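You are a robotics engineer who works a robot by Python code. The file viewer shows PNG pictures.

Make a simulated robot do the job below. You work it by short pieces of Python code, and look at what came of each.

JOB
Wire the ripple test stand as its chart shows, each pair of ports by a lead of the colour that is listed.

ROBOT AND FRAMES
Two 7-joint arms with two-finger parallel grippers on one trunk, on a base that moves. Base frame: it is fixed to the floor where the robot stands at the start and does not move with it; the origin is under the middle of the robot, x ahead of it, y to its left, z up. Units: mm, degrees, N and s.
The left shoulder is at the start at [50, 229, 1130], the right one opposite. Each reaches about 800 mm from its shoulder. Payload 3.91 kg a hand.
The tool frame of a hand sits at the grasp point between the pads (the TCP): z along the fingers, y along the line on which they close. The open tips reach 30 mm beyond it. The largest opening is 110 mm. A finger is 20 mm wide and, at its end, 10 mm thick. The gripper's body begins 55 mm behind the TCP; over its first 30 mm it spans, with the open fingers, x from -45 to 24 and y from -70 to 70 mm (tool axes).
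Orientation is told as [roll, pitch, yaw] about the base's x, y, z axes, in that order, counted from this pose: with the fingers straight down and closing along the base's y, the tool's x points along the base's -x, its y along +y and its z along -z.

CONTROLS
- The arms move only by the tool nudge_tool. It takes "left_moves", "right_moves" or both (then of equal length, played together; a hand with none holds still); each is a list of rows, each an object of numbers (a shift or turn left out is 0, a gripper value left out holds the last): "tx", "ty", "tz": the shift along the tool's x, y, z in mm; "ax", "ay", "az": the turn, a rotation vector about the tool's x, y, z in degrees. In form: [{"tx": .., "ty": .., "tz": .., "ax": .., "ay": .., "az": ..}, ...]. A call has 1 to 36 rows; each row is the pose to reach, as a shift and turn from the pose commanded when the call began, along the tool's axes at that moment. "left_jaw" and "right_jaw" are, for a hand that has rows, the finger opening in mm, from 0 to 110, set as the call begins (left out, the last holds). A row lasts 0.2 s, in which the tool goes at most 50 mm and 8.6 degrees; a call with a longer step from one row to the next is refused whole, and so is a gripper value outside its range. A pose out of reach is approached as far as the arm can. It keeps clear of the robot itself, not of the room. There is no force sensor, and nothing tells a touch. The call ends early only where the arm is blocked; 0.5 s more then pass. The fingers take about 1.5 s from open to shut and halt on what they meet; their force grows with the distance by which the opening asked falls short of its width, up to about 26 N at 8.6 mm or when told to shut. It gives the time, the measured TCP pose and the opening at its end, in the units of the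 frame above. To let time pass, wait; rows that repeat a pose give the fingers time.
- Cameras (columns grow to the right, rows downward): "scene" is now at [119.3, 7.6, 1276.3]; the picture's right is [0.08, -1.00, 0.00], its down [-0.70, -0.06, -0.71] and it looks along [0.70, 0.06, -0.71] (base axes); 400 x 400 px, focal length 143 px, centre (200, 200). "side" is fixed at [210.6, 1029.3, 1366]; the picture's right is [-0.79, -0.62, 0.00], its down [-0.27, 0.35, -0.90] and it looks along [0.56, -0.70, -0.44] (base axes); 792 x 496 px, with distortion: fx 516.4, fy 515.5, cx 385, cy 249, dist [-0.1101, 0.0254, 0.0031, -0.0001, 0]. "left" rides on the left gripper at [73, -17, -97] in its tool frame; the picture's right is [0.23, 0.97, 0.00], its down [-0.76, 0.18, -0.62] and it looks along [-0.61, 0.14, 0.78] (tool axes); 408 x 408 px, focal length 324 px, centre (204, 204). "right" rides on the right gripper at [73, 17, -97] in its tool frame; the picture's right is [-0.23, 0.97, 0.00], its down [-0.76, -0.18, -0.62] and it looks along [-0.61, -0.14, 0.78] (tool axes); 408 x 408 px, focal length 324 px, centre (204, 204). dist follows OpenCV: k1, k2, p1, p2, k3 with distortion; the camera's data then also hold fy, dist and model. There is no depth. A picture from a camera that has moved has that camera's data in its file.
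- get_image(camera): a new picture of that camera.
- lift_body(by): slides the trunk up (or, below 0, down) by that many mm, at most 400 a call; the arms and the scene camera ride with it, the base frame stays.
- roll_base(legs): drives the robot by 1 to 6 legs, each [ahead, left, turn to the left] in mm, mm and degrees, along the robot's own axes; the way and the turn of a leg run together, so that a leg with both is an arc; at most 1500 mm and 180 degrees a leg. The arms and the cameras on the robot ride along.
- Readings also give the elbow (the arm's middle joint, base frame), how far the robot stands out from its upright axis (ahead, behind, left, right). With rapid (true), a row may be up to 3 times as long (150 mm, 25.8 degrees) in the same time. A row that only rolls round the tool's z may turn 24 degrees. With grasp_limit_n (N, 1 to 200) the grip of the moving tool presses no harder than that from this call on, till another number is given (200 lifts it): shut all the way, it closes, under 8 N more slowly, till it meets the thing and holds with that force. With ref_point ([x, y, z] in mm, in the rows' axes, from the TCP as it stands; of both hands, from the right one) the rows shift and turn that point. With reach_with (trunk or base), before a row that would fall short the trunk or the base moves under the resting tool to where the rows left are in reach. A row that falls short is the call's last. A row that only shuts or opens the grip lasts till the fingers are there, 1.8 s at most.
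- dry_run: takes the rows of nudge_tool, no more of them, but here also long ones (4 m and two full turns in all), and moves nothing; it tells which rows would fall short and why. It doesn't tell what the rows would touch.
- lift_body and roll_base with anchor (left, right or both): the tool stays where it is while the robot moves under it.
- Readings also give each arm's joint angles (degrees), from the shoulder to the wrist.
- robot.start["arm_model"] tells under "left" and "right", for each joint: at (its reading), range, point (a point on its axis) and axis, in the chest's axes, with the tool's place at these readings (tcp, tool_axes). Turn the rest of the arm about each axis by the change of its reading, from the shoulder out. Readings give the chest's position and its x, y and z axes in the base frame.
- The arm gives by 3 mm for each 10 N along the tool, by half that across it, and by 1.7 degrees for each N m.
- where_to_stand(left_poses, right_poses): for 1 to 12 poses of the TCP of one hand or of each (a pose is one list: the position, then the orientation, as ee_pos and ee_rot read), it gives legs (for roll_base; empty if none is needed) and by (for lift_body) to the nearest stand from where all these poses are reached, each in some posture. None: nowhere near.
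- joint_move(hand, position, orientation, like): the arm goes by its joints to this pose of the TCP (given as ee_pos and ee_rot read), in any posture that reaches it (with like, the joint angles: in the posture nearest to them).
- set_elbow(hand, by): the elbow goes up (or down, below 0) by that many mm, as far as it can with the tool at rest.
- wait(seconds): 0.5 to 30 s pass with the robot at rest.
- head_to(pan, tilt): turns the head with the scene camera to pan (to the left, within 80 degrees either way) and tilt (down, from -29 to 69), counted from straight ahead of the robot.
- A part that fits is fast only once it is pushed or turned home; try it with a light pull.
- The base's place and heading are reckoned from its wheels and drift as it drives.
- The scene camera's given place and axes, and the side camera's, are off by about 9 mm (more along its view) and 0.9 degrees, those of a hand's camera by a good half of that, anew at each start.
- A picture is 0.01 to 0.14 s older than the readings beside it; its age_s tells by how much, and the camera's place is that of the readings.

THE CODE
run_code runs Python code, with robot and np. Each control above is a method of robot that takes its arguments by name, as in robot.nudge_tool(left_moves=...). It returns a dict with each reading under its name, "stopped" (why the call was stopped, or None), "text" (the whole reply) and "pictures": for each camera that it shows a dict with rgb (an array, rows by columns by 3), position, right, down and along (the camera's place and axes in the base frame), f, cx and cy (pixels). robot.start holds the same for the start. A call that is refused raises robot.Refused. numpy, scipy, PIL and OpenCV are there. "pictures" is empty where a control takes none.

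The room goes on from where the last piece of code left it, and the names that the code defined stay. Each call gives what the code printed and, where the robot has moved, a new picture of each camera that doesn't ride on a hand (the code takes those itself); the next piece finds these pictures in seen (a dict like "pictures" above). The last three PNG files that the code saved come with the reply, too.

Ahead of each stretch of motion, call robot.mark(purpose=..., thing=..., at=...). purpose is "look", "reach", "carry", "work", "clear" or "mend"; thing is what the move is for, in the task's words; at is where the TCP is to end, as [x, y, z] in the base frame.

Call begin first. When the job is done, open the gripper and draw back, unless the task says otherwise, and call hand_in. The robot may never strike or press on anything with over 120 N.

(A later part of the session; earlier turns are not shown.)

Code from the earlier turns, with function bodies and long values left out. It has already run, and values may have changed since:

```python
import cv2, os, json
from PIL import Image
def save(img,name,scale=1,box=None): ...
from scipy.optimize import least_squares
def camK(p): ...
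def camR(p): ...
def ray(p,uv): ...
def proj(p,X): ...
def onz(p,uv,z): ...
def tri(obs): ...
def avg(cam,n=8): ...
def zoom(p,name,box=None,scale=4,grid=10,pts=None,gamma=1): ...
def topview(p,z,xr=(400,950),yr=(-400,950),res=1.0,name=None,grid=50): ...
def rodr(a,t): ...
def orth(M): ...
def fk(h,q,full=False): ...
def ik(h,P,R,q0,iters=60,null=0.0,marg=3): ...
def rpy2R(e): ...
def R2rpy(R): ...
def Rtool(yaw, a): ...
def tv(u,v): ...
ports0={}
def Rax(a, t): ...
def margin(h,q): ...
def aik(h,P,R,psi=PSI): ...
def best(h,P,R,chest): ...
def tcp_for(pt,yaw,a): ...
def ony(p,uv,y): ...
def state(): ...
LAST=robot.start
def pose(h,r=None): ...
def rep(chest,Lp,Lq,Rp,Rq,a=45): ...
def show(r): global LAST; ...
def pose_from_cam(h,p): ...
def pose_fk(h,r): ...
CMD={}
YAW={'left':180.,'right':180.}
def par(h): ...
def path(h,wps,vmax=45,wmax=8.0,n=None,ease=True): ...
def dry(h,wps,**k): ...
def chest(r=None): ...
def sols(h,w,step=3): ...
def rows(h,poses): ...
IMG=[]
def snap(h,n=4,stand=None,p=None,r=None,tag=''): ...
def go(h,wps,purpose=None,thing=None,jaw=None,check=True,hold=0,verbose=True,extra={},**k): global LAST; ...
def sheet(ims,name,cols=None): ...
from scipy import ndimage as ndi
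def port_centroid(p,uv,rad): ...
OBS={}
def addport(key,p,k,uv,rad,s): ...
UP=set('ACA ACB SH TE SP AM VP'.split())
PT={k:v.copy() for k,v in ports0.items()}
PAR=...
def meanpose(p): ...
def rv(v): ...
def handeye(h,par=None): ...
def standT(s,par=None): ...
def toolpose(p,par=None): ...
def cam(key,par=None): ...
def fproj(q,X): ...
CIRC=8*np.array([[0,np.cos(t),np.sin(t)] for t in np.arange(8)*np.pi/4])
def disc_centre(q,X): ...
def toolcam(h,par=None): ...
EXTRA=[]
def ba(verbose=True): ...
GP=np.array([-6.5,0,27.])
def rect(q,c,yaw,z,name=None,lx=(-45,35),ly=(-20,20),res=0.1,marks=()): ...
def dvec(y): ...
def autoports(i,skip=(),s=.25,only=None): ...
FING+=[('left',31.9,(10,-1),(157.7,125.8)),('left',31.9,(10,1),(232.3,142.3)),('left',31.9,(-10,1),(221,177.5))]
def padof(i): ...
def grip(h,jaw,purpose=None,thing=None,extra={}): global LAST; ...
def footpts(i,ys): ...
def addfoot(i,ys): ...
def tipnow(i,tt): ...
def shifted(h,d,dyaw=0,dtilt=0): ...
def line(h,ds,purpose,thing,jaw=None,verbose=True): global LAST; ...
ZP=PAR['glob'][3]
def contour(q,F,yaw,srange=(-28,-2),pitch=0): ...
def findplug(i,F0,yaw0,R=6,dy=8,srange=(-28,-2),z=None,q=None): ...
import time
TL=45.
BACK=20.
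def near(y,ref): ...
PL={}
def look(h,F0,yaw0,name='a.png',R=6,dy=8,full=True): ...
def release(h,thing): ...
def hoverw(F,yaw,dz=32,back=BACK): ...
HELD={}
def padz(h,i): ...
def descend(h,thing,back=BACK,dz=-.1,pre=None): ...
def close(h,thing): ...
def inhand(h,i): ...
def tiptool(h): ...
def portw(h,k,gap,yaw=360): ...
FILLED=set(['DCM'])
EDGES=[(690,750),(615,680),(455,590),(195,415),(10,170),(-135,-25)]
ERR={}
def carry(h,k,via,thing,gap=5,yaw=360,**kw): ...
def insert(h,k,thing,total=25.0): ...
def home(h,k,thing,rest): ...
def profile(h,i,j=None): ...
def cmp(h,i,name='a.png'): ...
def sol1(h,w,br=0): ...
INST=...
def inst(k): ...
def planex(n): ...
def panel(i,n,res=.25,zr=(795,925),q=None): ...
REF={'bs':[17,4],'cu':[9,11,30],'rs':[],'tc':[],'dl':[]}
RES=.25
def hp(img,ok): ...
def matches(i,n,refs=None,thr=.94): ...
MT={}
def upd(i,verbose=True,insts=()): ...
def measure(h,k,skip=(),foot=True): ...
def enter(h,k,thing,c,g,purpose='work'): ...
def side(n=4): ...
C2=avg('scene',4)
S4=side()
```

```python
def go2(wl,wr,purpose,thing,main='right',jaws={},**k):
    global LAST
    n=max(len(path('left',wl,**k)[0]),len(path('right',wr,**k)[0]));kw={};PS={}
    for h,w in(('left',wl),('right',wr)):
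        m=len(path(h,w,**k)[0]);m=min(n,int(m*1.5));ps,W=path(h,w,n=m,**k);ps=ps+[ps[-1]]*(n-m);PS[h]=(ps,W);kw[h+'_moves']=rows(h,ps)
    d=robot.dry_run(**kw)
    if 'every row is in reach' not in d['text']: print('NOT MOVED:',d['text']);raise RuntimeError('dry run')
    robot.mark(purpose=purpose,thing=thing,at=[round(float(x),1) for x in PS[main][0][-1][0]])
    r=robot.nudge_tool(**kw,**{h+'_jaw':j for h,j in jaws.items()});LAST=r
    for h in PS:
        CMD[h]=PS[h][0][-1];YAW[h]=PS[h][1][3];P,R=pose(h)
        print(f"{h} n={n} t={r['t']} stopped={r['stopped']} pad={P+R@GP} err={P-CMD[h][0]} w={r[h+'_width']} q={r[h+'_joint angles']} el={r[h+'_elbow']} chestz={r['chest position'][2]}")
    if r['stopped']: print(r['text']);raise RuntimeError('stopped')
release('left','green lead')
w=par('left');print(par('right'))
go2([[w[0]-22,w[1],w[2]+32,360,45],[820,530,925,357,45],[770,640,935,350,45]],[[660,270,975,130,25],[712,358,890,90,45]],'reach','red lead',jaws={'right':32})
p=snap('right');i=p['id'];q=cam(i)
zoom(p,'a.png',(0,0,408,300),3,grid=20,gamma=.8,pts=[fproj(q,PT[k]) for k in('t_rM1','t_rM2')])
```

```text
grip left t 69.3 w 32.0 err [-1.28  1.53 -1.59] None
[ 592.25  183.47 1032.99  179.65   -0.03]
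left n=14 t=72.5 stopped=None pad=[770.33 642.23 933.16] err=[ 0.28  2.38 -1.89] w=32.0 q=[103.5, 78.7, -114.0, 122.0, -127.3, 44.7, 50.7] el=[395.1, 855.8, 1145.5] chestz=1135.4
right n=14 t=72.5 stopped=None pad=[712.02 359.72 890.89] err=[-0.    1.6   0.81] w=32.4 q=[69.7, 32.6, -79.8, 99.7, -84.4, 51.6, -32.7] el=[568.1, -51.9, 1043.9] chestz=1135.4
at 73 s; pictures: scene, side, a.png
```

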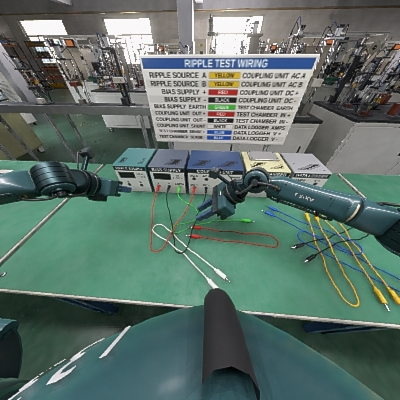

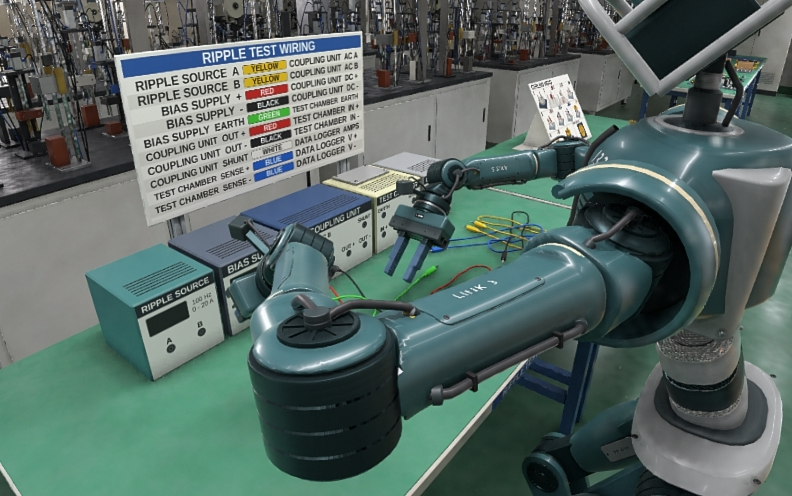

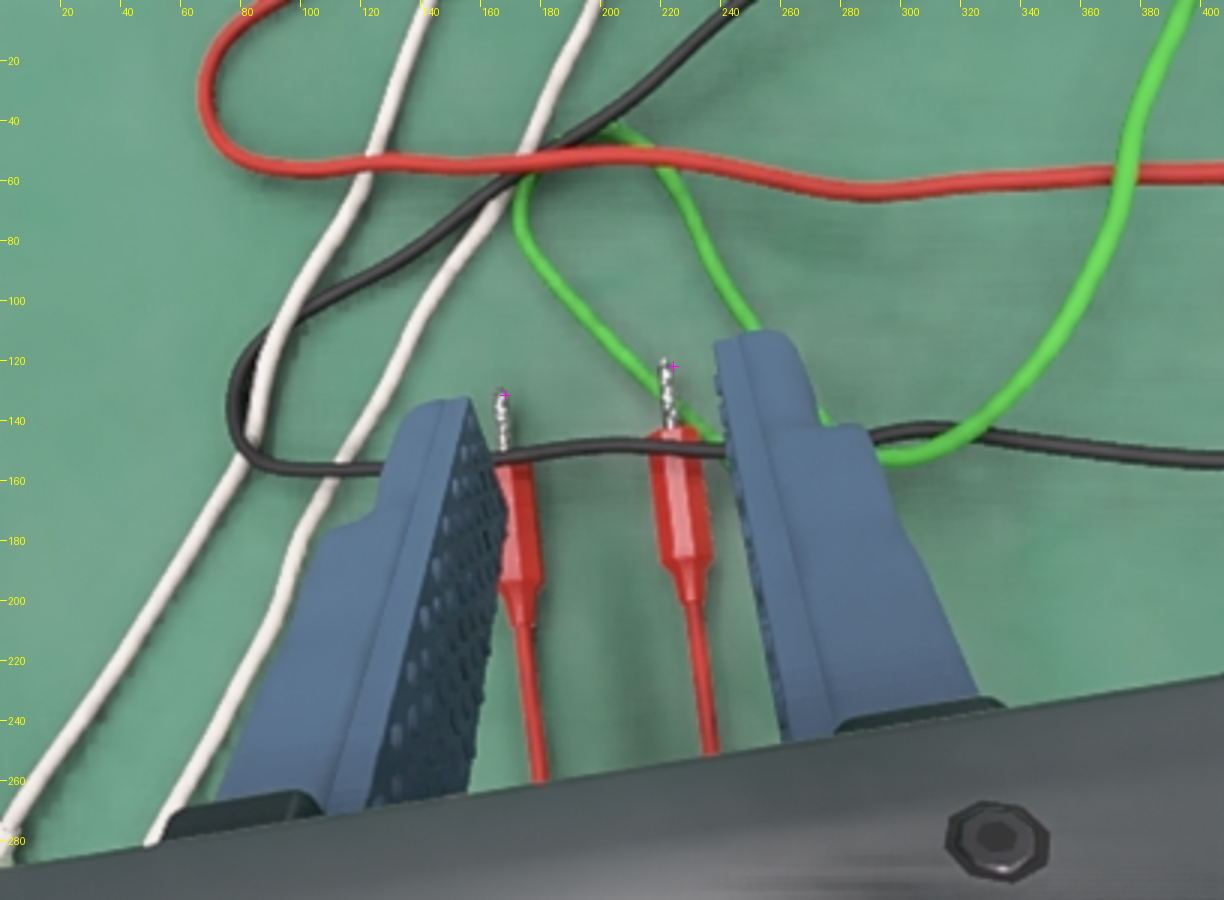

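```python
FING+=[('right',32.4,(10,-1),(156,132.2)),('right',32.4,(-10,-1),(169.2,169)),('right',32.4,(10,1),(238,113.3))]
F,y,s=findplug(i,PT['t_rM1']-18.9*dvec(90),90);print(F,y,s)
i40=i
w=hoverw(F,y,back=23);off=par('right')[:3]-padz('right',i);w[:3]=np.array(w[:3])+off
go('right',[w],'reach','red lead',jaw=26,vmax=25)
F,y=look('right',F,y)
```

```text
[716.08 390.7  804.34] 86.20956307931753 78.39447150563574
right n=4 t=73.9 stopped=None pad=[714.62 365.68 835.89] err=[-0.85 -0.98  0.57] rot=[ 0.3  -0.02 -0.21] w=26.3 q=[64.6, 31.0, -82.9, 96.9, -91.1, 45.2, -30.4] el=[559.4, -46.6, 1020.2] chestz=1135.4
plug img 41 F [716.12 390.05 804.34] yaw 86.8 score 74 moved [ 0.05 -0.65]
at 74 s; pictures: scene, side, a.png
```

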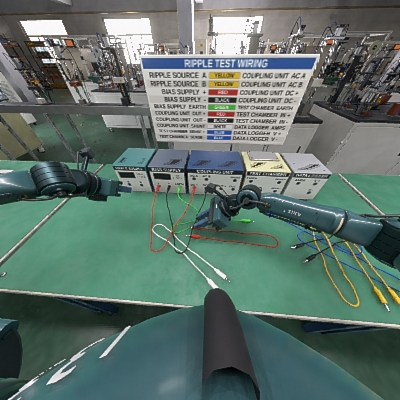

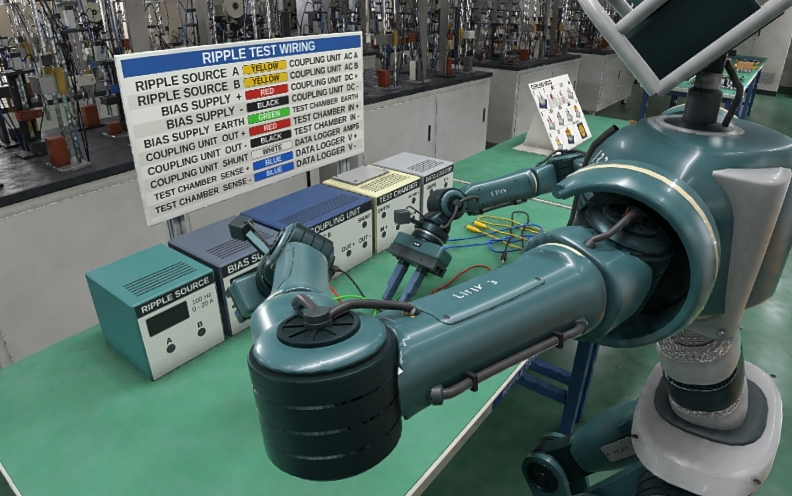

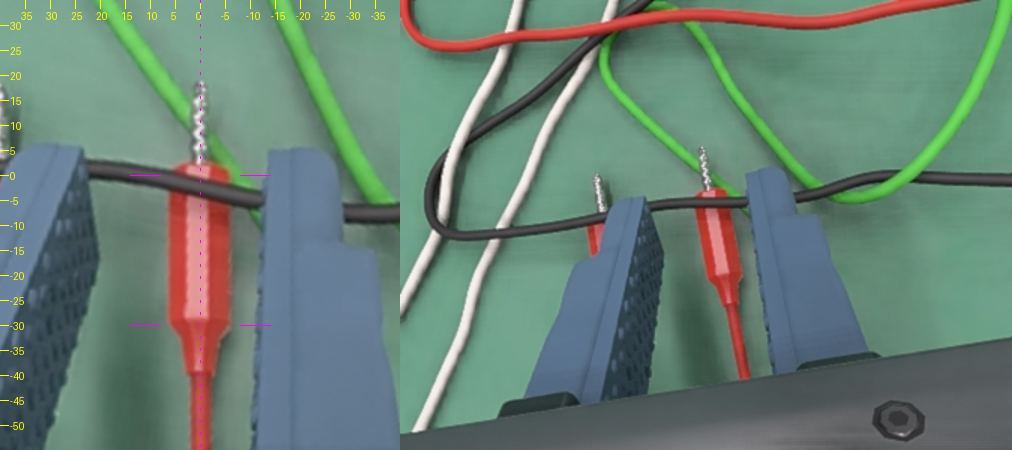

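```python
def descend(h,thing,back=BACK,dz=-.5,pre=None,jaw=None):
    F,y,i=PL[h]['F'],PL[h]['yaw'],PL[h]['i'];w=par(h);y=near(y,w[3])
    off=w[:3]-padz(h,i);P,R=toolpose(IMG[i]);yo=w[3]-near(np.degrees(np.arctan2(R[0,1],-R[1,1])),w[3])
    t=F-back*dvec(y)+off+[0,0,dz];wps=[[*t,y+yo,TL]]
    if pre: wps=[[*(t+a*dvec(y)+b*dvec(y+90)+[0,0,c]),y+yo,TL] for a,b,c in pre]+wps
    go(h,wps,'reach',thing,vmax=14,wmax=4,verbose=False,jaw=jaw)
    p=snap(h);j=p['id'];F2,y2,s=findplug(j,F,y,R=3,dy=4);P,R=toolpose(p)
    rel=Rtool(0,TL)@(R.T@(F2-P)-GP);dyaw=near(y2-np.degrees(np.arctan2(R[0,1],-R[1,1])),0)
    print('down img',j,'plug rel pad',rel,'dyaw',round(dyaw,1),'score',round(s),'shift',F2-F)
    PL[h]=dict(F=F2,yaw=y2,i=j)
    if abs(rel[1])>3 or abs(dyaw)>6 or not 17.5<rel[0]<25.5 or abs(rel[2])>1.8: raise RuntimeError('check the plug')
descend('right','red lead',back=23.3,dz=-.3,jaw=22)
zoom(IMG[-1],'a.png',(130,60,310,240),4,grid=0,gamma=.7)
```

```text
down img 42 plug rel pad [22.35  1.04 -3.29] dyaw -1.4 score 65 shift [0.48 0.43 0.  ]
Traceback (most recent call last):
  File "code53", line 13, in <module>
    descend('right','red lead',back=23.3,dz=-.3,jaw=22)
    ~~~~~~~^^^^^^^^^^^^^^^^^^^^^^^^^^^^^^^^^^^^^^^^^^^^
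  File "code53", line 12, in descend
    if abs(rel[1])>3 or abs(dyaw)>6 or not 17.5<rel[0]<25.5 or abs(rel[2])>1.8: raise RuntimeError('check the plug')
                                                                                ^^^^^^^^^^^^^^^^^^^^^^^^^^^^^^^^^^^^
RuntimeError: check the plug
at 75 s; pictures: scene, side
```

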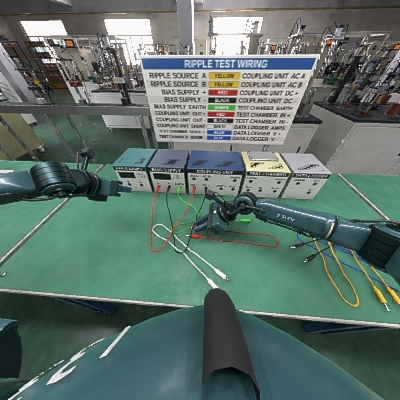

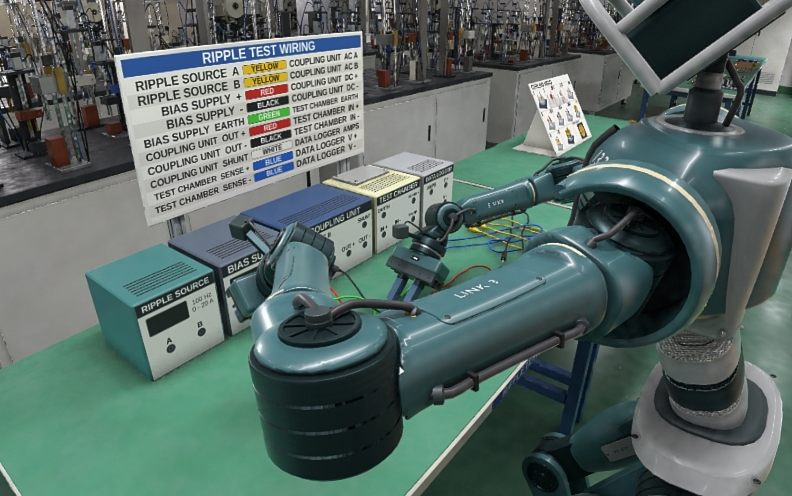

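```python
p=IMG[42]
for j in(41,42):print({k:((v[0]+v[1]@GP).round(1).tolist(),R2rpy(v[1]).round(2).tolist()) for k,v in IMG[j]['poses'].items()})
print(LAST['right_width'],LAST['chest position'],LAST['right_elbow'])
zoom(p,'a.png',(110,50,330,250),5,grid=20,gamma=.7)
```

```text
{'read': ([714.6, 365.7, 835.9], [0.0, 45.3, -94.0]), 'cam': ([715.2, 365.9, 837.5], [0.03, 45.25, -93.83]), 'fk': ([714.5, 365.1, 835.4], [-0.09, 45.2, -94.1]), 'cmd': ([715.4, 366.5, 835.2], [0.0, 45.0, -93.79])}
{'read': ([715.9, 368.2, 807.4], [0.5, 45.2, -92.5]), 'cam': ([717.2, 368.3, 807.6], [0.57, 45.33, -92.49]), 'fk': ([716.5, 367.9, 807.6], [0.5, 45.39, -92.54]), 'cmd': ([715.5, 367.8, 803.0], [0.0, 45.0, -92.98])}
22.1 [262.6, 326.0, 1136.1] [558.8, -36.1, 1008.8]
at 75 s; pictures: a.png
```

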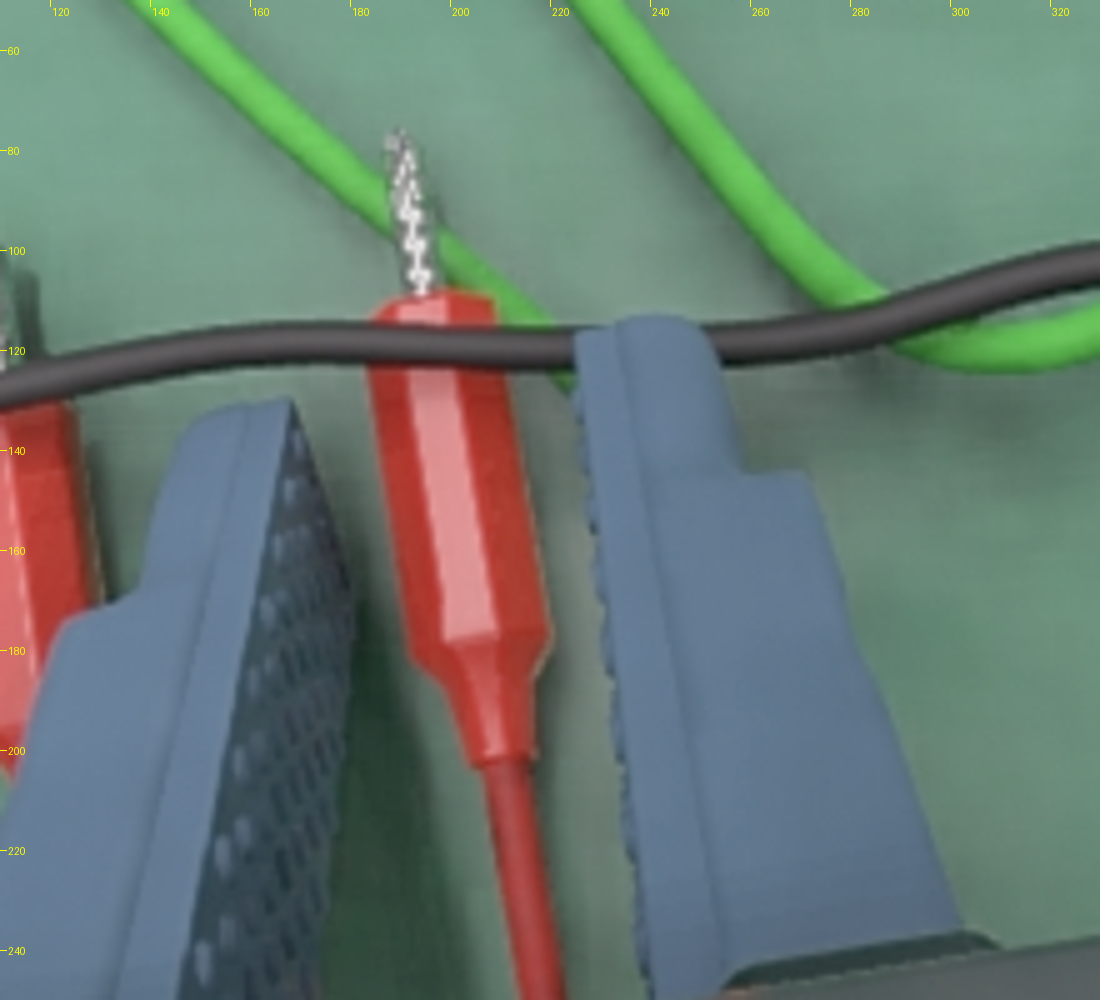

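```python
line('right',[[-.2,0,5.2]],'mend','red lead',jaw=22)
grip('right',15,'mend','red lead')
line('right',[[0,0,-2.5],[0,0,-5]],'reach','red lead')
def relook(h):
    p=snap(h);j=p['id'];F,y=PL[h]['F'],PL[h]['yaw'];F2,y2,s=findplug(j,F,y,R=3,dy=4);P,R=toolpose(p)
    rel=Rtool(0,TL)@(R.T@(F2-P)-GP);dyaw=near(y2-np.degrees(np.arctan2(R[0,1],-R[1,1])),0)
    print('down img',j,'plug rel pad',rel,'dyaw',round(dyaw,1),'score',round(s),'shift',F2-F);PL[h]=dict(F=F2,yaw=y2,i=j)
relook('right');print({k:((v[0]+v[1]@GP).round(1).tolist(),R2rpy(v[1]).round(2).tolist()) for k,v in IMG[-1]['poses'].items()})
zoom(IMG[-1],'a.png',(110,50,330,250),4,grid=20,gamma=.7)
```

```text
right line t=75.4 stopped=None pad=[715.08 367.91 806.94] err=[-0.31  0.09 -1.28] rot=[ 0.09 -0.22 -0.13] w=22.7
grip right t 76.0 w 14.7 err [-0.71 -0.01 -0.98] None
right line t=76.6 stopped=None pad=[715.1  368.99 807.89] err=[-0.31  1.09  4.62] rot=[ 0.29 -0.3  -0.1 ] w=14.7
down img 43 plug rel pad [19.6   2.25 -2.75] dyaw 1.8 score 57 shift [-2.15 -2.03  0.  ]
{'read': ([715.1, 369.0, 807.9], [0.4, 45.3, -92.8]), 'cam': ([715.9, 368.6, 806.9], [0.43, 45.33, -92.72]), 'fk': ([715.9, 368.6, 806.2], [0.53, 45.28, -92.7]), 'cmd': ([715.3, 367.8, 803.2], [0.0, 45.0, -92.98])}
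at 77 s; pictures: scene, side, a.png
```

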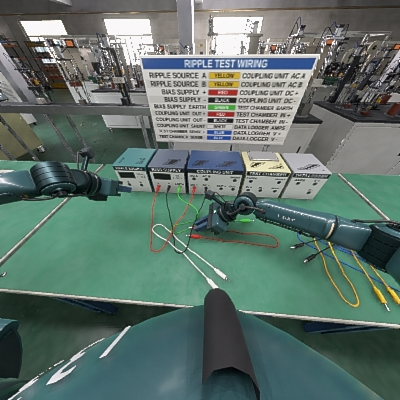

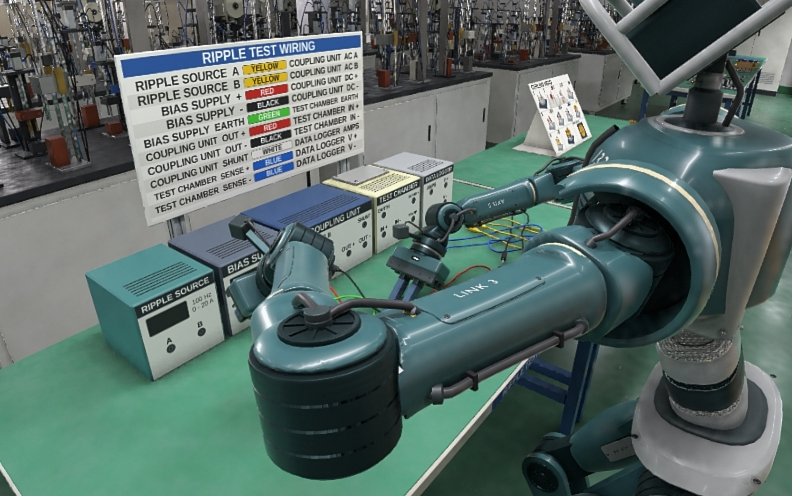

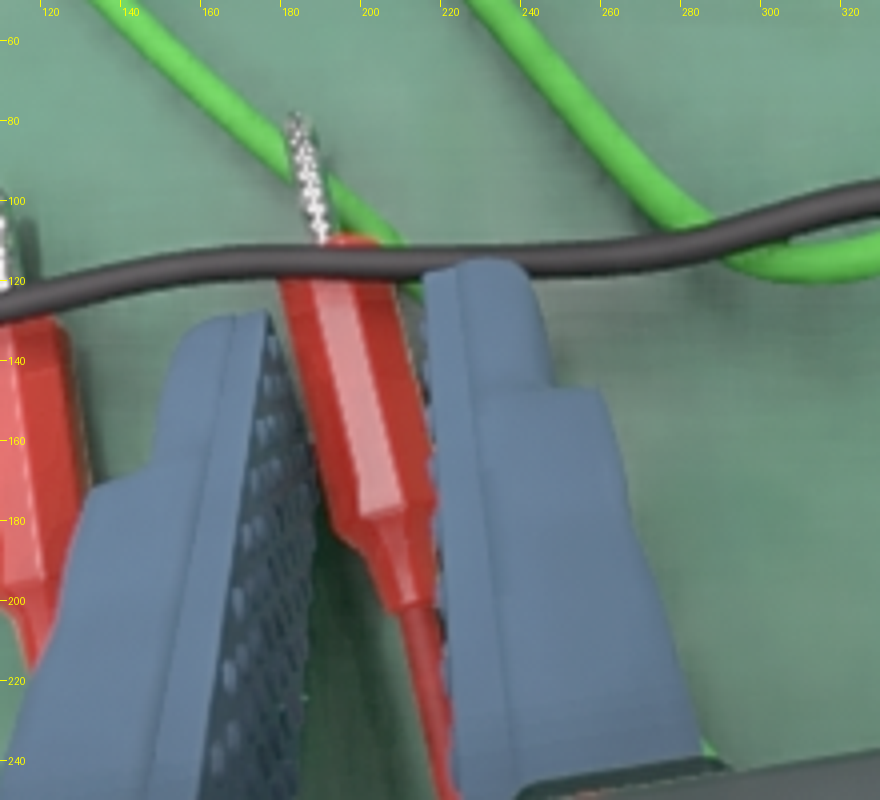

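```python
line('right',[[-.6,0,6.2]],'mend','red lead')
grip('right',10,'mend','red lead')
line('right',[[-2.5,-6,0],[-7,-15,0]],'mend','red lead')
grip('right',18,'mend','red lead')
PL['right']['F']=PL['right']['F']+[-6,-15,0];PL['right']['yaw']=87
relook('right')
zoom(IMG[-1],'a.png',(110,50,330,250),4,grid=20,gamma=.7)
```

```text
right line t=77.3 stopped=None pad=[714.16 369.48 808.11] err=[-0.51  1.69 -1.28] rot=[ 0.    0.   -0.02] w=14.6
grip right t 77.6 w 11.9 err [-0.81  2.59 -0.18] None
right line t=78.4 stopped=None pad=[706.68 354.32 808.64] err=[-1.01  1.49 -0.78] rot=[ 0.1  -0.08  0.01] w=11.8
grip right t 79.0 w 18.6 err [-1.11  1.59 -0.78] None
down img 44 plug rel pad [21.53  1.06 -4.8 ] dyaw 1.5 score 78 shift [-1.67  2.53  0.  ]
at 79 s; pictures: scene, side, a.png
```

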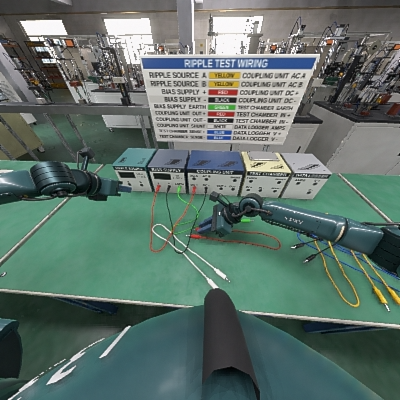

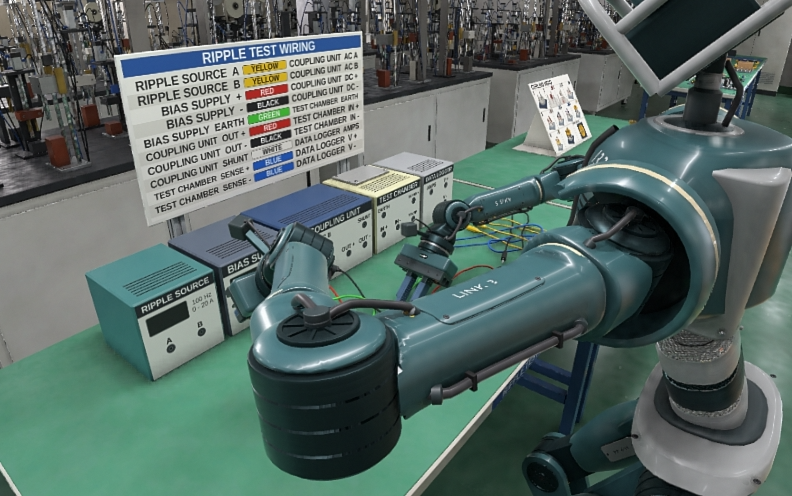

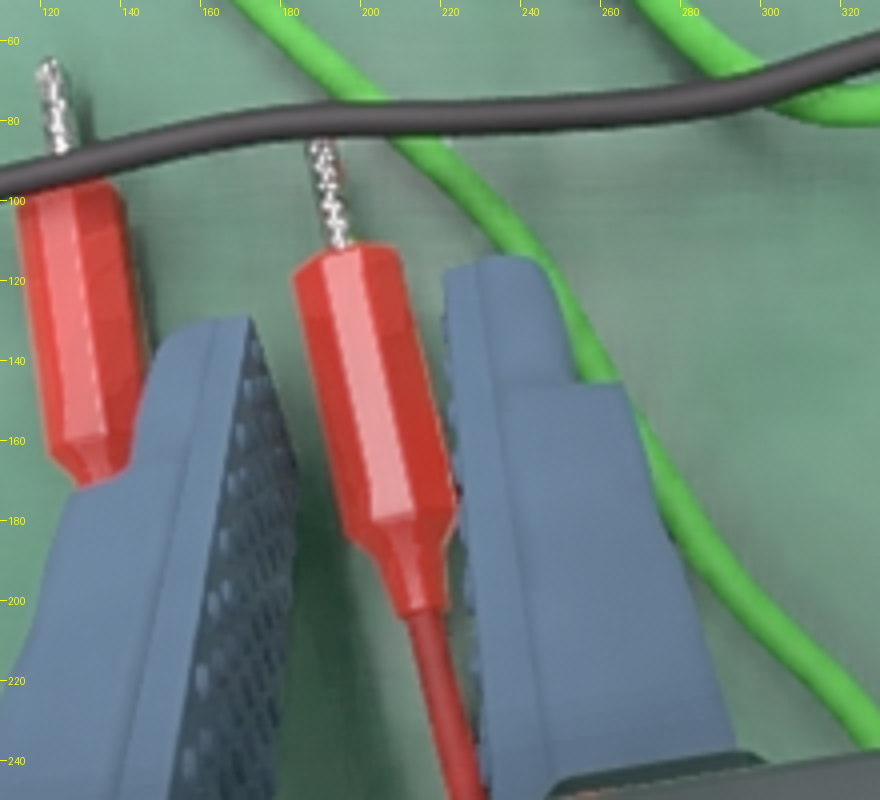

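```python
line('right',[[-.3,.7,-3],[-.5,1.2,-5.1]],'reach','red lead')
relook('right')
close('right','red lead')
def carry(h,k,via,thing,gap=3.5,yaw=None,bias=None,purpose='carry',**kw):
    global LAST
    yaw=near(0,via[-1][3]) if yaw is None else yaw
    w=np.array(portw(h,k,gap,yaw));w[1:3]-=DEV[h] if bias is None else bias;w2=w.copy();w2[0]-=17
    ps,W=path(h,via+[w2],vmax=kw.get('vmax',40))
    R=ps[-1][1];ps=ps+[(ps[-1][0]+[d,0,0],R) for d in(7.5,12.5,15.5,17)]
    rw=rows(h,ps);d=robot.dry_run(**{h+'_moves':rw})
    if 'every row is in reach' not in d['text']: print('NOT MOVED:',d['text']);raise RuntimeError('dry run')
    robot.mark(purpose=purpose,thing=thing,at=[round(float(x),1) for x in ps[-1][0]])
    r=robot.nudge_tool(**{h+'_moves':rw});LAST=r;CMD[h]=ps[-1];YAW[h]=yaw
    print(f"{h} n={len(rw)} t={r['t']} stopped={r['stopped']} w={r[h+'_width']} q={r[h+'_joint angles']} el={r[h+'_elbow']}")
    if r['stopped']: print(r['text']);raise RuntimeError('stopped')
    standoff(h,k)
def standoff(h,k):
    i,e=measure(h,k);ERR[h]=e;SO[h]=i;print('in-hand shift',inhand(h,i));q=cam(i);P,R=toolpose(IMG[i])
    a=zoom(IMG[HELD[h]['i']],None,(140,40,270,220),3,grid=0,gamma=.8);b=zoom(IMG[i],None,(140,40,270,220),3,grid=0,pts=[fproj(q,PT[k]),fproj(q,P+R@tiptool(h))],gamma=.8)
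    c=zoom(IMG[i],None,(0,0,408,300),1,grid=0,gamma=.8).resize((544,400),Image.BICUBIC)
    W=Image.new('RGB',(780+544,540));W.paste(a,(0,0));W.paste(b,(390,0));W.paste(c,(780,0));W.save('a.png')
SO={};DEV={'left':np.array([1.0,-.4]),'right':np.array([0.,0.])}
w=par('right')
carry('right','IP',[[w[0],w[1]-16,w[2]+6,w[3],45],[735,270,868,58,45],[800,170,858,12,45]],'red lead to TEST CHAMBER IN +',gap=22)
```

```text
right line t=79.7 stopped=None pad=[707.13 354.91 803.94] err=[-0.11  0.89 -0.38] rot=[ 0.09 -0.15 -0.06] w=18.5
down img 45 plug rel pad [20.84  1.37  0.51] dyaw 1.8 score 77 shift [-0.32 -0.75  0.  ]
grip right t 80.5 w 10.9 err [-0.61  0.79 -0.48] None
held img 46 rel pad [21.03  0.07  0.12] dyaw 0.0 score 85
right n=17 t=84.2 stopped=None w=10.9 q=[56.2, 39.9, -70.5, 101.6, -155.0, 68.3, 63.9] el=[519.4, -85.2, 998.2]
img 47 OM[-2.43 -2.26] a1.02 IP[-0.44 -2.64] a1.03
foot 47 [1.33 1.4  1.33 1.45 1.67 1.6 ]
upd 47 [ 0.13  0.13 -1.96 -0.04 -0.    0.05] sd [0.23 0.17 0.33] n 0 rms 0.26
port-tip [22.68 -0.98  1.08] dev [-0.68  0.98 -1.08] axis yaw,pitch [-0.05 -0.11] chestz 1135.2
in-hand shift [-0.16  0.35]
at 84 s; pictures: scene, side, a.png
```

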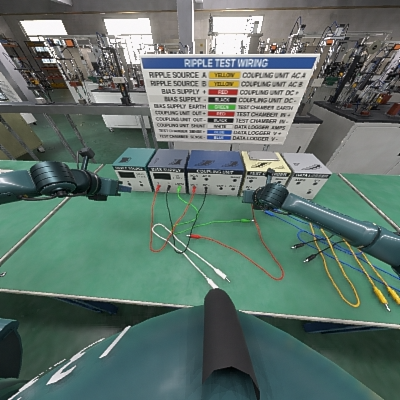

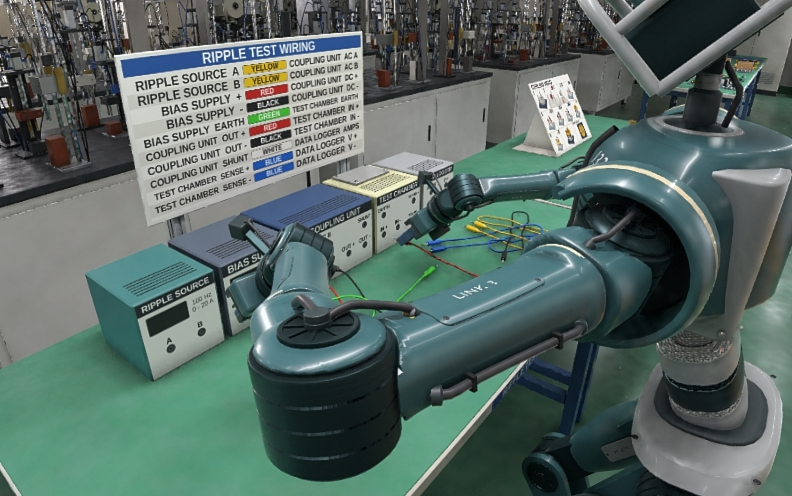

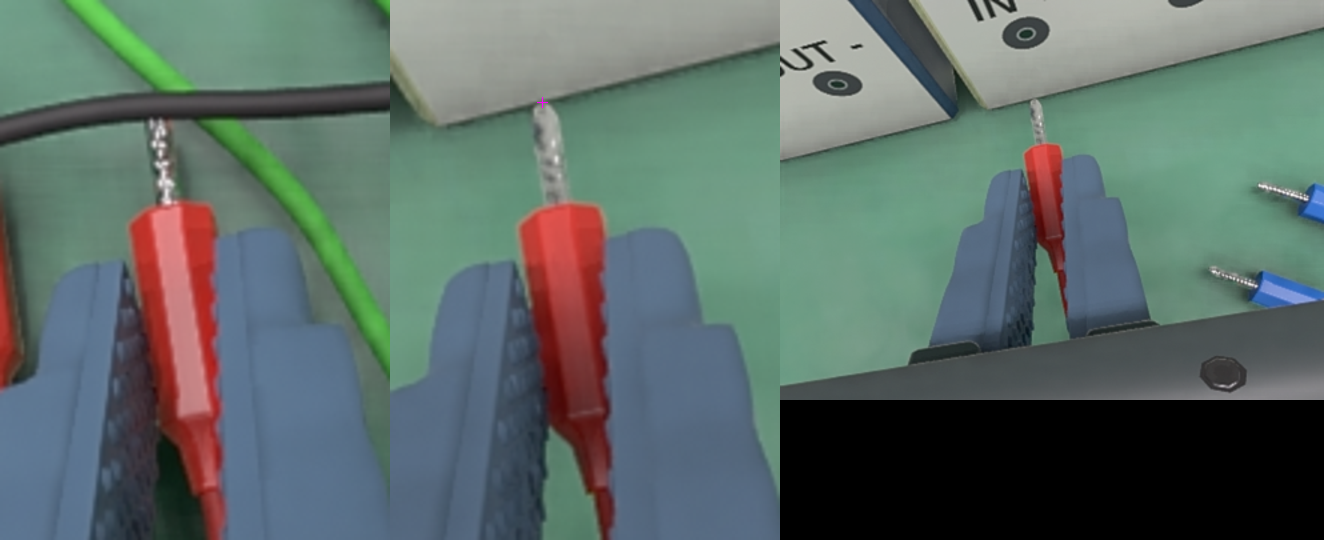

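```python
def addF(name,i,F0,y0,s=.4,**k):
    F,y,sc=findplug(i,F0,y0,**k);OBS.setdefault(i,{})[name]=(fproj(cam(i),F),s);print(name,i,F,round(y,1),round(sc))
    if name not in PT:
        PT[name]=F.copy()
for j in(40,41): addF('t_F_rM1',j,np.array([716,390.4,ZP]),86.5,R=2,dy=0)
OBS.setdefault(47,{})
for nm,uv in(('t_bA1',(357.8,139.5)),('t_bA2',(322.5,201.8))): print(nm,fproj(cam(47),PT[nm]),uv)
def reheld(h):
    H=HELD[h];j=H['i'];P,R=toolpose(IMG[j]);ty=np.degrees(np.arctan2(R[0,1],-R[1,1]))
    F,y,s=findplug(j,H['F'],ty,R=1.5,dy=0,srange=(-5,-1));H.update(Ft=R.T@(F-P),dt=R.T@dvec(ty),F=F,ty=ty);print('held',Rtool(0,TL)@(H['Ft']-GP))
src=None
def ba2():
    global ZP
    t0=time.time();ba(False);ZP=PAR['glob'][3];print('ba time',round(time.time()-t0))
for k in[k for k,d in OBS.items() if not d and not any(nm==('x',k) for nm,f,dep in EXTRA)]: OBS.pop(k)
ba2();reheld('right');P,R=toolpose(IMG[47]);print(PAR['i47'],PT['IP']-(P+R@tiptool('right')))
print({k:PT[k].round(1).tolist() for k in ports0})
```

```text
t_F_rM1 40 [716.08 390.7  804.34] 86.2 78
t_F_rM1 41 [716.12 390.05 804.34] 86.8 74
t_bA1 [360.67 137.02] (357.8, 139.5)
t_bA2 [322.88 200.78] (322.5, 201.8)
chi2/dof 0.25
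left [ 0.1   6.6  -4.15 -0.27  0.28  0.1 ] +- [0.44 0.24 0.81 0.07 0.06 0.06]
right [-9.32 -1.09  3.7  -0.03  0.    0.13] +- [0.52 0.65 0.88 0.17 0.21 0.12]
S [ 5.47 -7.89 -4.69  0.16  0.3  -0.11] +- [3.32 1.76 2.98 0.14 0.16 0.11]
st0 [-1.01 -2.9   0.13] +- [1.35 1.33 0.2 ]
glob [914.03  -2.56 844.12 805.34] +- [0.45 0.98 0.82 1.19]
fing [ 9.44  0.81 30.1 ] +- [0.13 0.19 0.52]
foot [-41.01] +- [0.2]
ba time 1
held [20.41 -0.14  1.12]
[ 0.03 -0.02 -0.27 -0.03 -0.01  0.03] [23.58 -0.68 -0.58]
{'RA': [913.0, 715.5, 844.1], 'RB': [913.1, 655.6, 844.1], 'BP': [913.3, 570.7, 844.1], 'BM': [913.4, 520.6, 844.1], 'BE': [913.6, 470.5, 844.1], 'ACA': [913.8, 400.7, 894.1], 'ACB': [913.9, 345.7, 894.1], 'DCP': [913.8, 400.6, 844.1], 'DCM': [913.8, 345.7, 844.1], 'OP': [914.1, 275.8, 844.1], 'OM': [914.3, 220.8, 844.1], 'SH': [914.2, 220.8, 894.1], 'TE': [914.4, 150.6, 894.1], 'IP': [914.5, 150.6, 844.1], 'IM': [914.6, 95.6, 844.1], 'SP': [914.7, 30.6, 894.1], 'SM': [914.7, 30.6, 844.1], 'AM': [914.9, -49.1, 894.1], 'VP': [915.1, -119.1, 894.1], 'VM': [915.1, -119.1, 844.1]}
at 84 s; pictures: none, as the robot has not moved
```

```python
c=np.array([0,-.68,-.4])
line('right',[c+[d,0,0] for d in(8,14,18,20)],'carry','red lead to TEST CHAMBER IN +')
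standoff('right','IP')
ba2();reheld('right');P,R=toolpose(IMG[-1]);ERR['right']=PT['IP']-(P+R@tiptool('right'));print(ERR['right'],P+R@GP-par('right')[:3])
```

```text
right line t=85.5 stopped=None pad=[870.95 150.15 841.89] err=[-1.35  0.33 -0.71] rot=[ 0.   0.1 -0.2] w=10.9
img 48 OM[ 0.64 -0.2 ] a1.00 IP[1.01 0.93] a1.07 IM[ 1.98 -0.04] a0.98
foot 48 [-0.73 -0.68 -0.54 -0.49 -0.14 -0.04]
upd 48 [ 0.43  0.49 -0.42  0.    0.    0.07] sd [0.13 0.12 0.19] n 0 rms 1.08
port-tip [ 3.41 -0.08  0.67] dev [-0.6   0.91 -0.23] axis yaw,pitch [-0.1  -0.19] chestz 1137.8
in-hand shift [0.49 0.08]
chi2/dof 0.26
left [ 0.16  6.61 -4.24 -0.27  0.28  0.09] +- [0.42 0.24 0.79 0.07 0.06 0.06]
right [-9.32 -0.73  3.99  0.04  0.13  0.2 ] +- [0.5  0.61 0.85 0.15 0.2  0.11]
S [ 5.77 -7.44 -4.73  0.15  0.27 -0.12] +- [3.31 1.72 2.97 0.14 0.16 0.11]
st0 [-1.06 -3.15  0.09] +- [1.34 1.31 0.2 ]
glob [913.94  -2.22 844.23 805.19] +- [0.43 0.89 0.78 1.17]
fing [ 9.44  0.81 30.14] +- [0.13 0.19 0.52]
foot [-41.] +- [0.19]
ba time 1
held [20.49 -0.13  0.97]
[3.28 0.09 0.53] [-0.82  0.76  0.18]
at 85 s; pictures: scene, side, a.png
```

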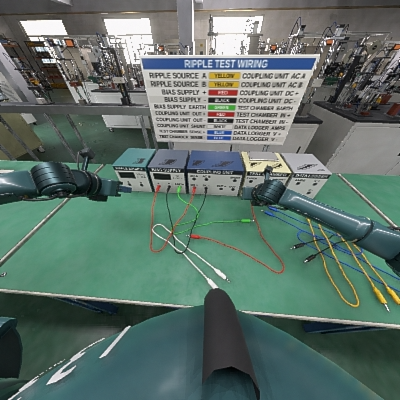

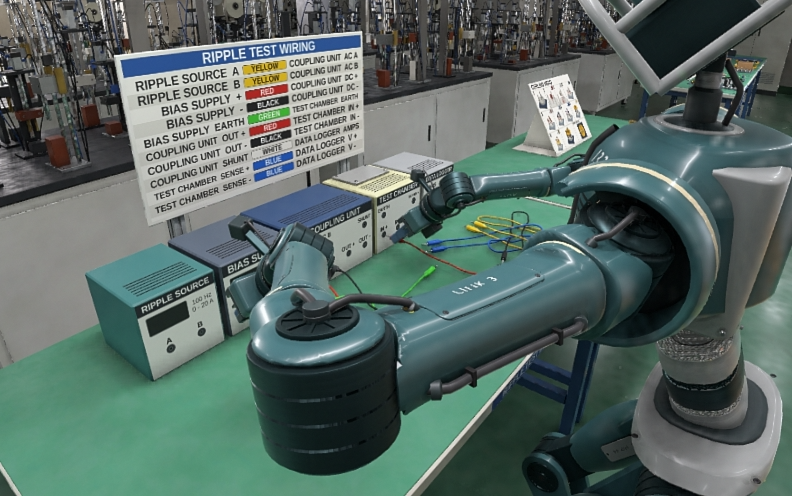

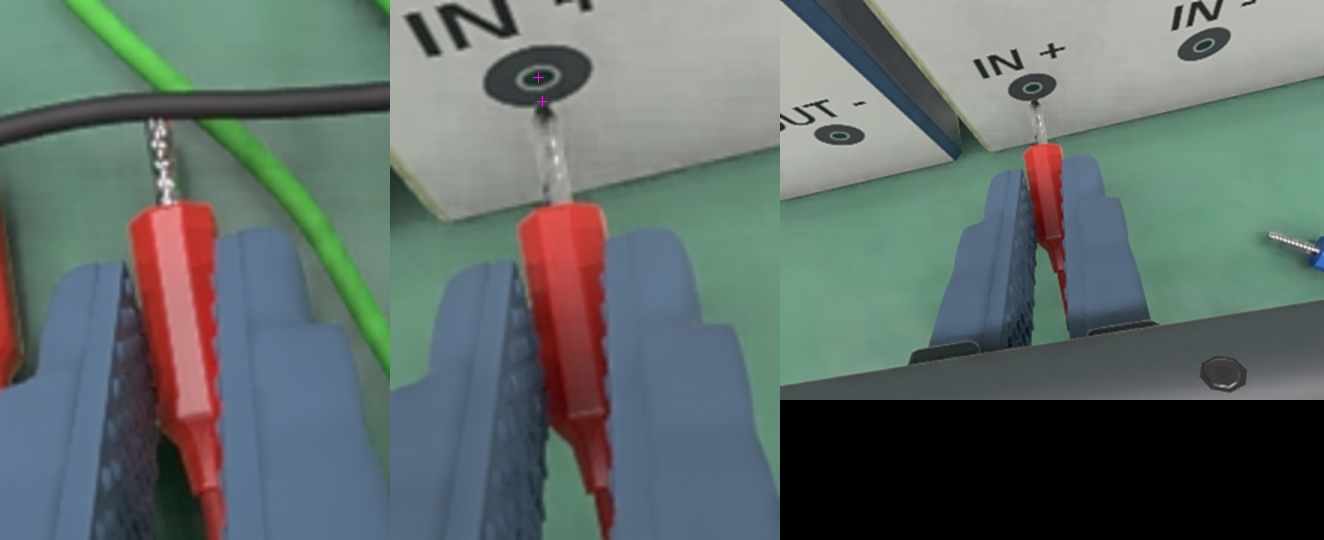

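```python
def ringfit(i,k,q=None,excl=35,uv0=None):
    q=q or cam(i);G=ndi.spline_filter(IMG[i]['rgb'].astype(float).mean(2));sh=np.zeros(2) if uv0 is None else uv0-disc_centre(q,PT[k])
    th=np.radians(np.arange(-90+excl,270-excl+1,10.));E=np.stack([0*th,np.cos(th),np.sin(th)],1)*7.9
    c=fproj(q,PT[k]+E);T=fproj(q,PT[k]+E+np.stack([0*th,-np.sin(th),np.cos(th)],1)*.01)-c;N=np.stack([T[:,1],-T[:,0]],1);N/=np.linalg.norm(N,axis=1)[:,None]
    N*=np.sign(((c-fproj(q,PT[k]))*N).sum(1))[:,None]
    for it,rg in enumerate((4,2.5,2.5)):
        s=np.arange(-rg,rg+.01,.125);X=c[:,None]+sh+s[None,:,None]*N[:,None]
        v=ndi.map_coordinates(G,[X[...,1]-.5,X[...,0]-.5],prefilter=False,mode='nearest');d=np.gradient(v,axis=1);m=d.max(1)
        w=np.clip(d-m[:,None]*.5,0,None)*(np.abs(s[None]-s[d.argmax(1)][:,None])<1.5);off=(w*s).sum(1)/np.maximum(w.sum(1),1e-9)
        ok=(m>.45*np.median(m))&(X.min((1,2))>1)&(X.max((1,2))<407)
        if ok.sum()<14: return None
        A=np.c_[N,np.ones(len(N))];wt=ok*1.
        for j in range(6):
            x=np.linalg.lstsq(A*wt[:,None],off*wt,rcond=None)[0];r=off-A@x;wt=ok/np.sqrt(np.maximum(1,(r/.2)**2))
        sh=sh+x[:2]
    good=ok&(np.abs(r)<.5)
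    return disc_centre(q,PT[k])+sh,sh,x[2],good.mean(),np.median(m)
def autoports(i,skip=(),s=.25,only=None):
    q=cam(i);got=[]
    for k in (only or ports0):
        if k in skip: continue
        uv=fproj(q,PT[k])
        if (PT[k]-q['position'])@q['along']<30 or uv.min()<12 or uv.max()>396 or uv[1]>225+(uv[0]*.15 if IMG[i]['hand']=='left' else (408-uv[0])*.15): continue
        c=fproj(q,PT[k]+CIRC);r0=port_centroid(IMG[i],uv,np.linalg.norm(c-uv,axis=1).max())
        r=ringfit(i,k,q,uv0=r0[0] if r0 is not None and np.linalg.norm(r0[0]-uv)<12 else None)
        if r is None or r[3]<.75 or abs(r[2])>.6 or r[4]<2: continue
        OBS.setdefault(i,{})[k]=(r[0],s);got.append(f"{k}{r[1]}")
    print('img',i,*got)
for j in(9,17,47,48):
    for k,(uv,s) in OBS[j].items():
        r=ringfit(j,k);print(j,k,r[0]-uv,np.round(r[2:],2))
autoports(48,skip=FILLED);autoports(47,skip=FILLED)
ba2();reheld('right');P,R=toolpose(IMG[48]);ERR['right']=PT['IP']-(P+R@tiptool('right'));print(ERR['right'],P+R@GP-par('right')[:3])
```

```text
9 DCP [0.03 0.1 ] [-0.1   1.    6.39]
9 DCM [ 0.01 -0.34] [-0.19  1.    5.88]
9 OP [0.02 0.02] [-0.26  1.    6.76]
17 BP [0.01 0.03] [-0.16  1.    6.46]
17 BM [-0.03  0.06] [-0.2   1.    5.93]
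17 BE [0.   0.05] [-0.2   1.    6.57]
47 OM [0.06 0.06] [ 0.18  1.   10.41]
47 IP [0.02 0.07] [ 0.18  1.   10.36]
48 OM [0.05 0.06] [ 0.16  1.   11.11]
48 IP [-0.15 -0.8 ] [0.17 1.   9.36]
48 IM [-0.03  0.04] [-0.    1.   10.86]
img 48 OM[ 0.02 -0.13] IP[-0.14 -0.45] IM[ 0.03 -0.05]
img 47 OM[0.06 0.11] IP[-0.04 -0.17]
chi2/dof 0.25
left [ 0.13  6.61 -4.23 -0.27  0.28  0.09] +- [0.42 0.24 0.79 0.07 0.06 0.06]
right [-9.36 -0.79  3.92  0.01  0.11  0.2 ] +- [0.5  0.61 0.85 0.15 0.2  0.11]
S [ 5.71 -7.51 -4.71  0.15  0.27 -0.12] +- [3.31 1.72 2.97 0.14 0.16 0.11]
st0 [-1.04 -3.13  0.1 ] +- [1.34 1.31 0.2 ]
glob [913.95  -2.26 844.2  805.2 ] +- [0.43 0.89 0.78 1.17]
fing [ 9.44  0.81 30.12] +- [0.13 0.19 0.52]
foot [-41.] +- [0.19]
ba time 1
held [20.47 -0.12  0.98]
[3.47 0.07 0.58] [-0.87  0.78  0.1 ]
at 85 s; pictures: none, as the robot has not moved
```

```python
REF['tc']=[48]
def insert(h,k,thing,wgt=.7):
    e=ERR[h];dev=IMG[SO[h]]['dev'][1:];c=e[1:]+(1-wgt)*(dev-DEV[h]);print('correction',c)
    if np.hypot(*c)>2.6: raise RuntimeError('align first')
    enter(h,k,thing,c,e[0]);return home(h,k,thing,19.0)
DEV['right']=np.array([.8,-.2])
insert('right','IP','red lead into TEST CHAMBER IN +')
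```

```text
correction [0.11 0.57]
right line t=86.5 stopped=None pad=[880.9  150.85 842.71] err=[-0.92  0.92 -0.48] rot=[-0.  -0.  -0.2] w=10.9
img 49 OM[-0.11  0.22] IM[-1.15  0.76]
foot 49 [-0.37 -0.35 -0.25 -0.18 -0.18  0.08]
upd 49 [-0.05 -0.44  0.48  0.01  0.01  0.03] sd [0.1  0.07 0.16] n 13 rms 0.18
port-tip [-5.81  0.4  -0.86] dev [-1.05  0.26  0.94] axis yaw,pitch [-0.03 -0.07] chestz 1137.8
in-hand shift [-0.13  0.36]
right line t=88.2 stopped=None pad=[892.74 151.05 844.14] err=[-0.92  1.12  0.92] rot=[-0.07 -0.1  -0.07] w=10.9
img 50 OM[-1.23  0.93] TE[-1.72  0.55] IM[-1.26  0.33]
foot 50 [ 0.12 -0.   -0.05 -0.31]
upd 50 [ 0.25 -0.48 -0.17 -0.01  0.   -0.1 ] sd [0.08 0.06 0.15] n 11 rms 0.45
port-tip [-18.67   0.31  -0.64] dev [-0.    0.34  0.72] axis yaw,pitch [-0.23 -0.1 ] chestz 1137.7
in-hand shift [0.94 0.92] depth 19.61
at 88 s; pictures: scene, side, b.png
```

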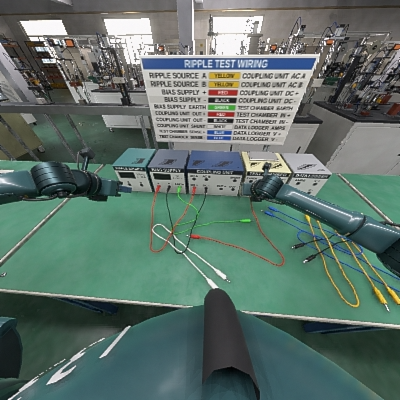

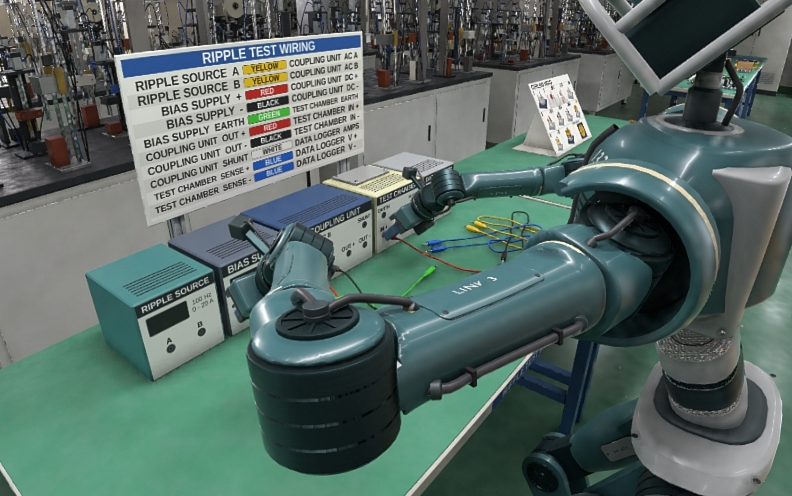

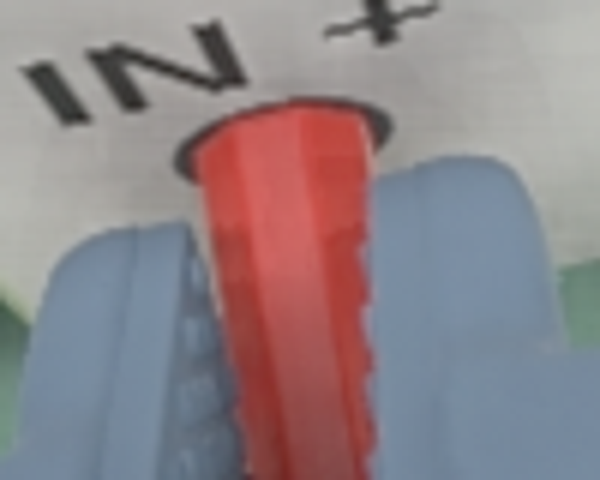

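```python
ZG=804.5
TB={'left':np.array([0,0,-.15]),'right':np.array([0,.25,-.4])}
def tiptool(h): return HELD[h]['Ft']+18.9*HELD[h]['dt']+Rtool(0,TL).T@TB[h]
S5=side();topview(S5,ZP,xr=(690,900),yr=(60,330),res=.4,name='a.png',grid=20)
```

```text
at 88 s; pictures: a.png
```

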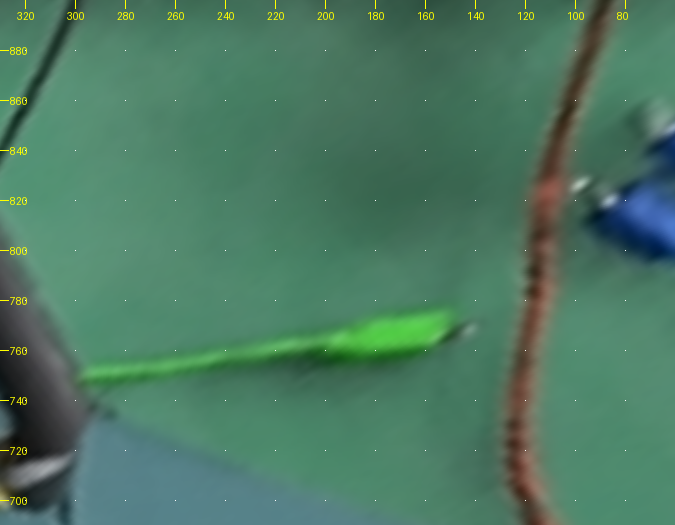

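```python
F0=np.array([767,159,ZP]);w=par('right')
wps=[[w[0]-25,w[1]+2,w[2]+30,-3,45],[800,175,890,-45,45],hoverw(F0,-84)]
dry('right',wps)
release('right','red lead')
go('right',wps,'reach','green lead')
F,y=look('right',F0,-84)
```

```text
13 rows: every row is in reach
grip right t 89.0 w 32.0 err [-0.32  1.92  0.52] None
right n=13 t=92.2 stopped=None pad=[765.79 178.49 836.26] err=[ 1.01 -0.31 -0.99] rot=[-0.23  0.26 -0.08] w=32.0 q=[78.9, 7.9, -101.2, 72.3, -119.5, 114.1, 148.1] el=[613.5, 75.2, 1076.1] chestz=1138.7
plug img 51 F [765.96 158.53 805.2 ] yaw -84.9 score 46 moved [-1.04 -0.47]
at 92 s; pictures: scene, side, a.png
```

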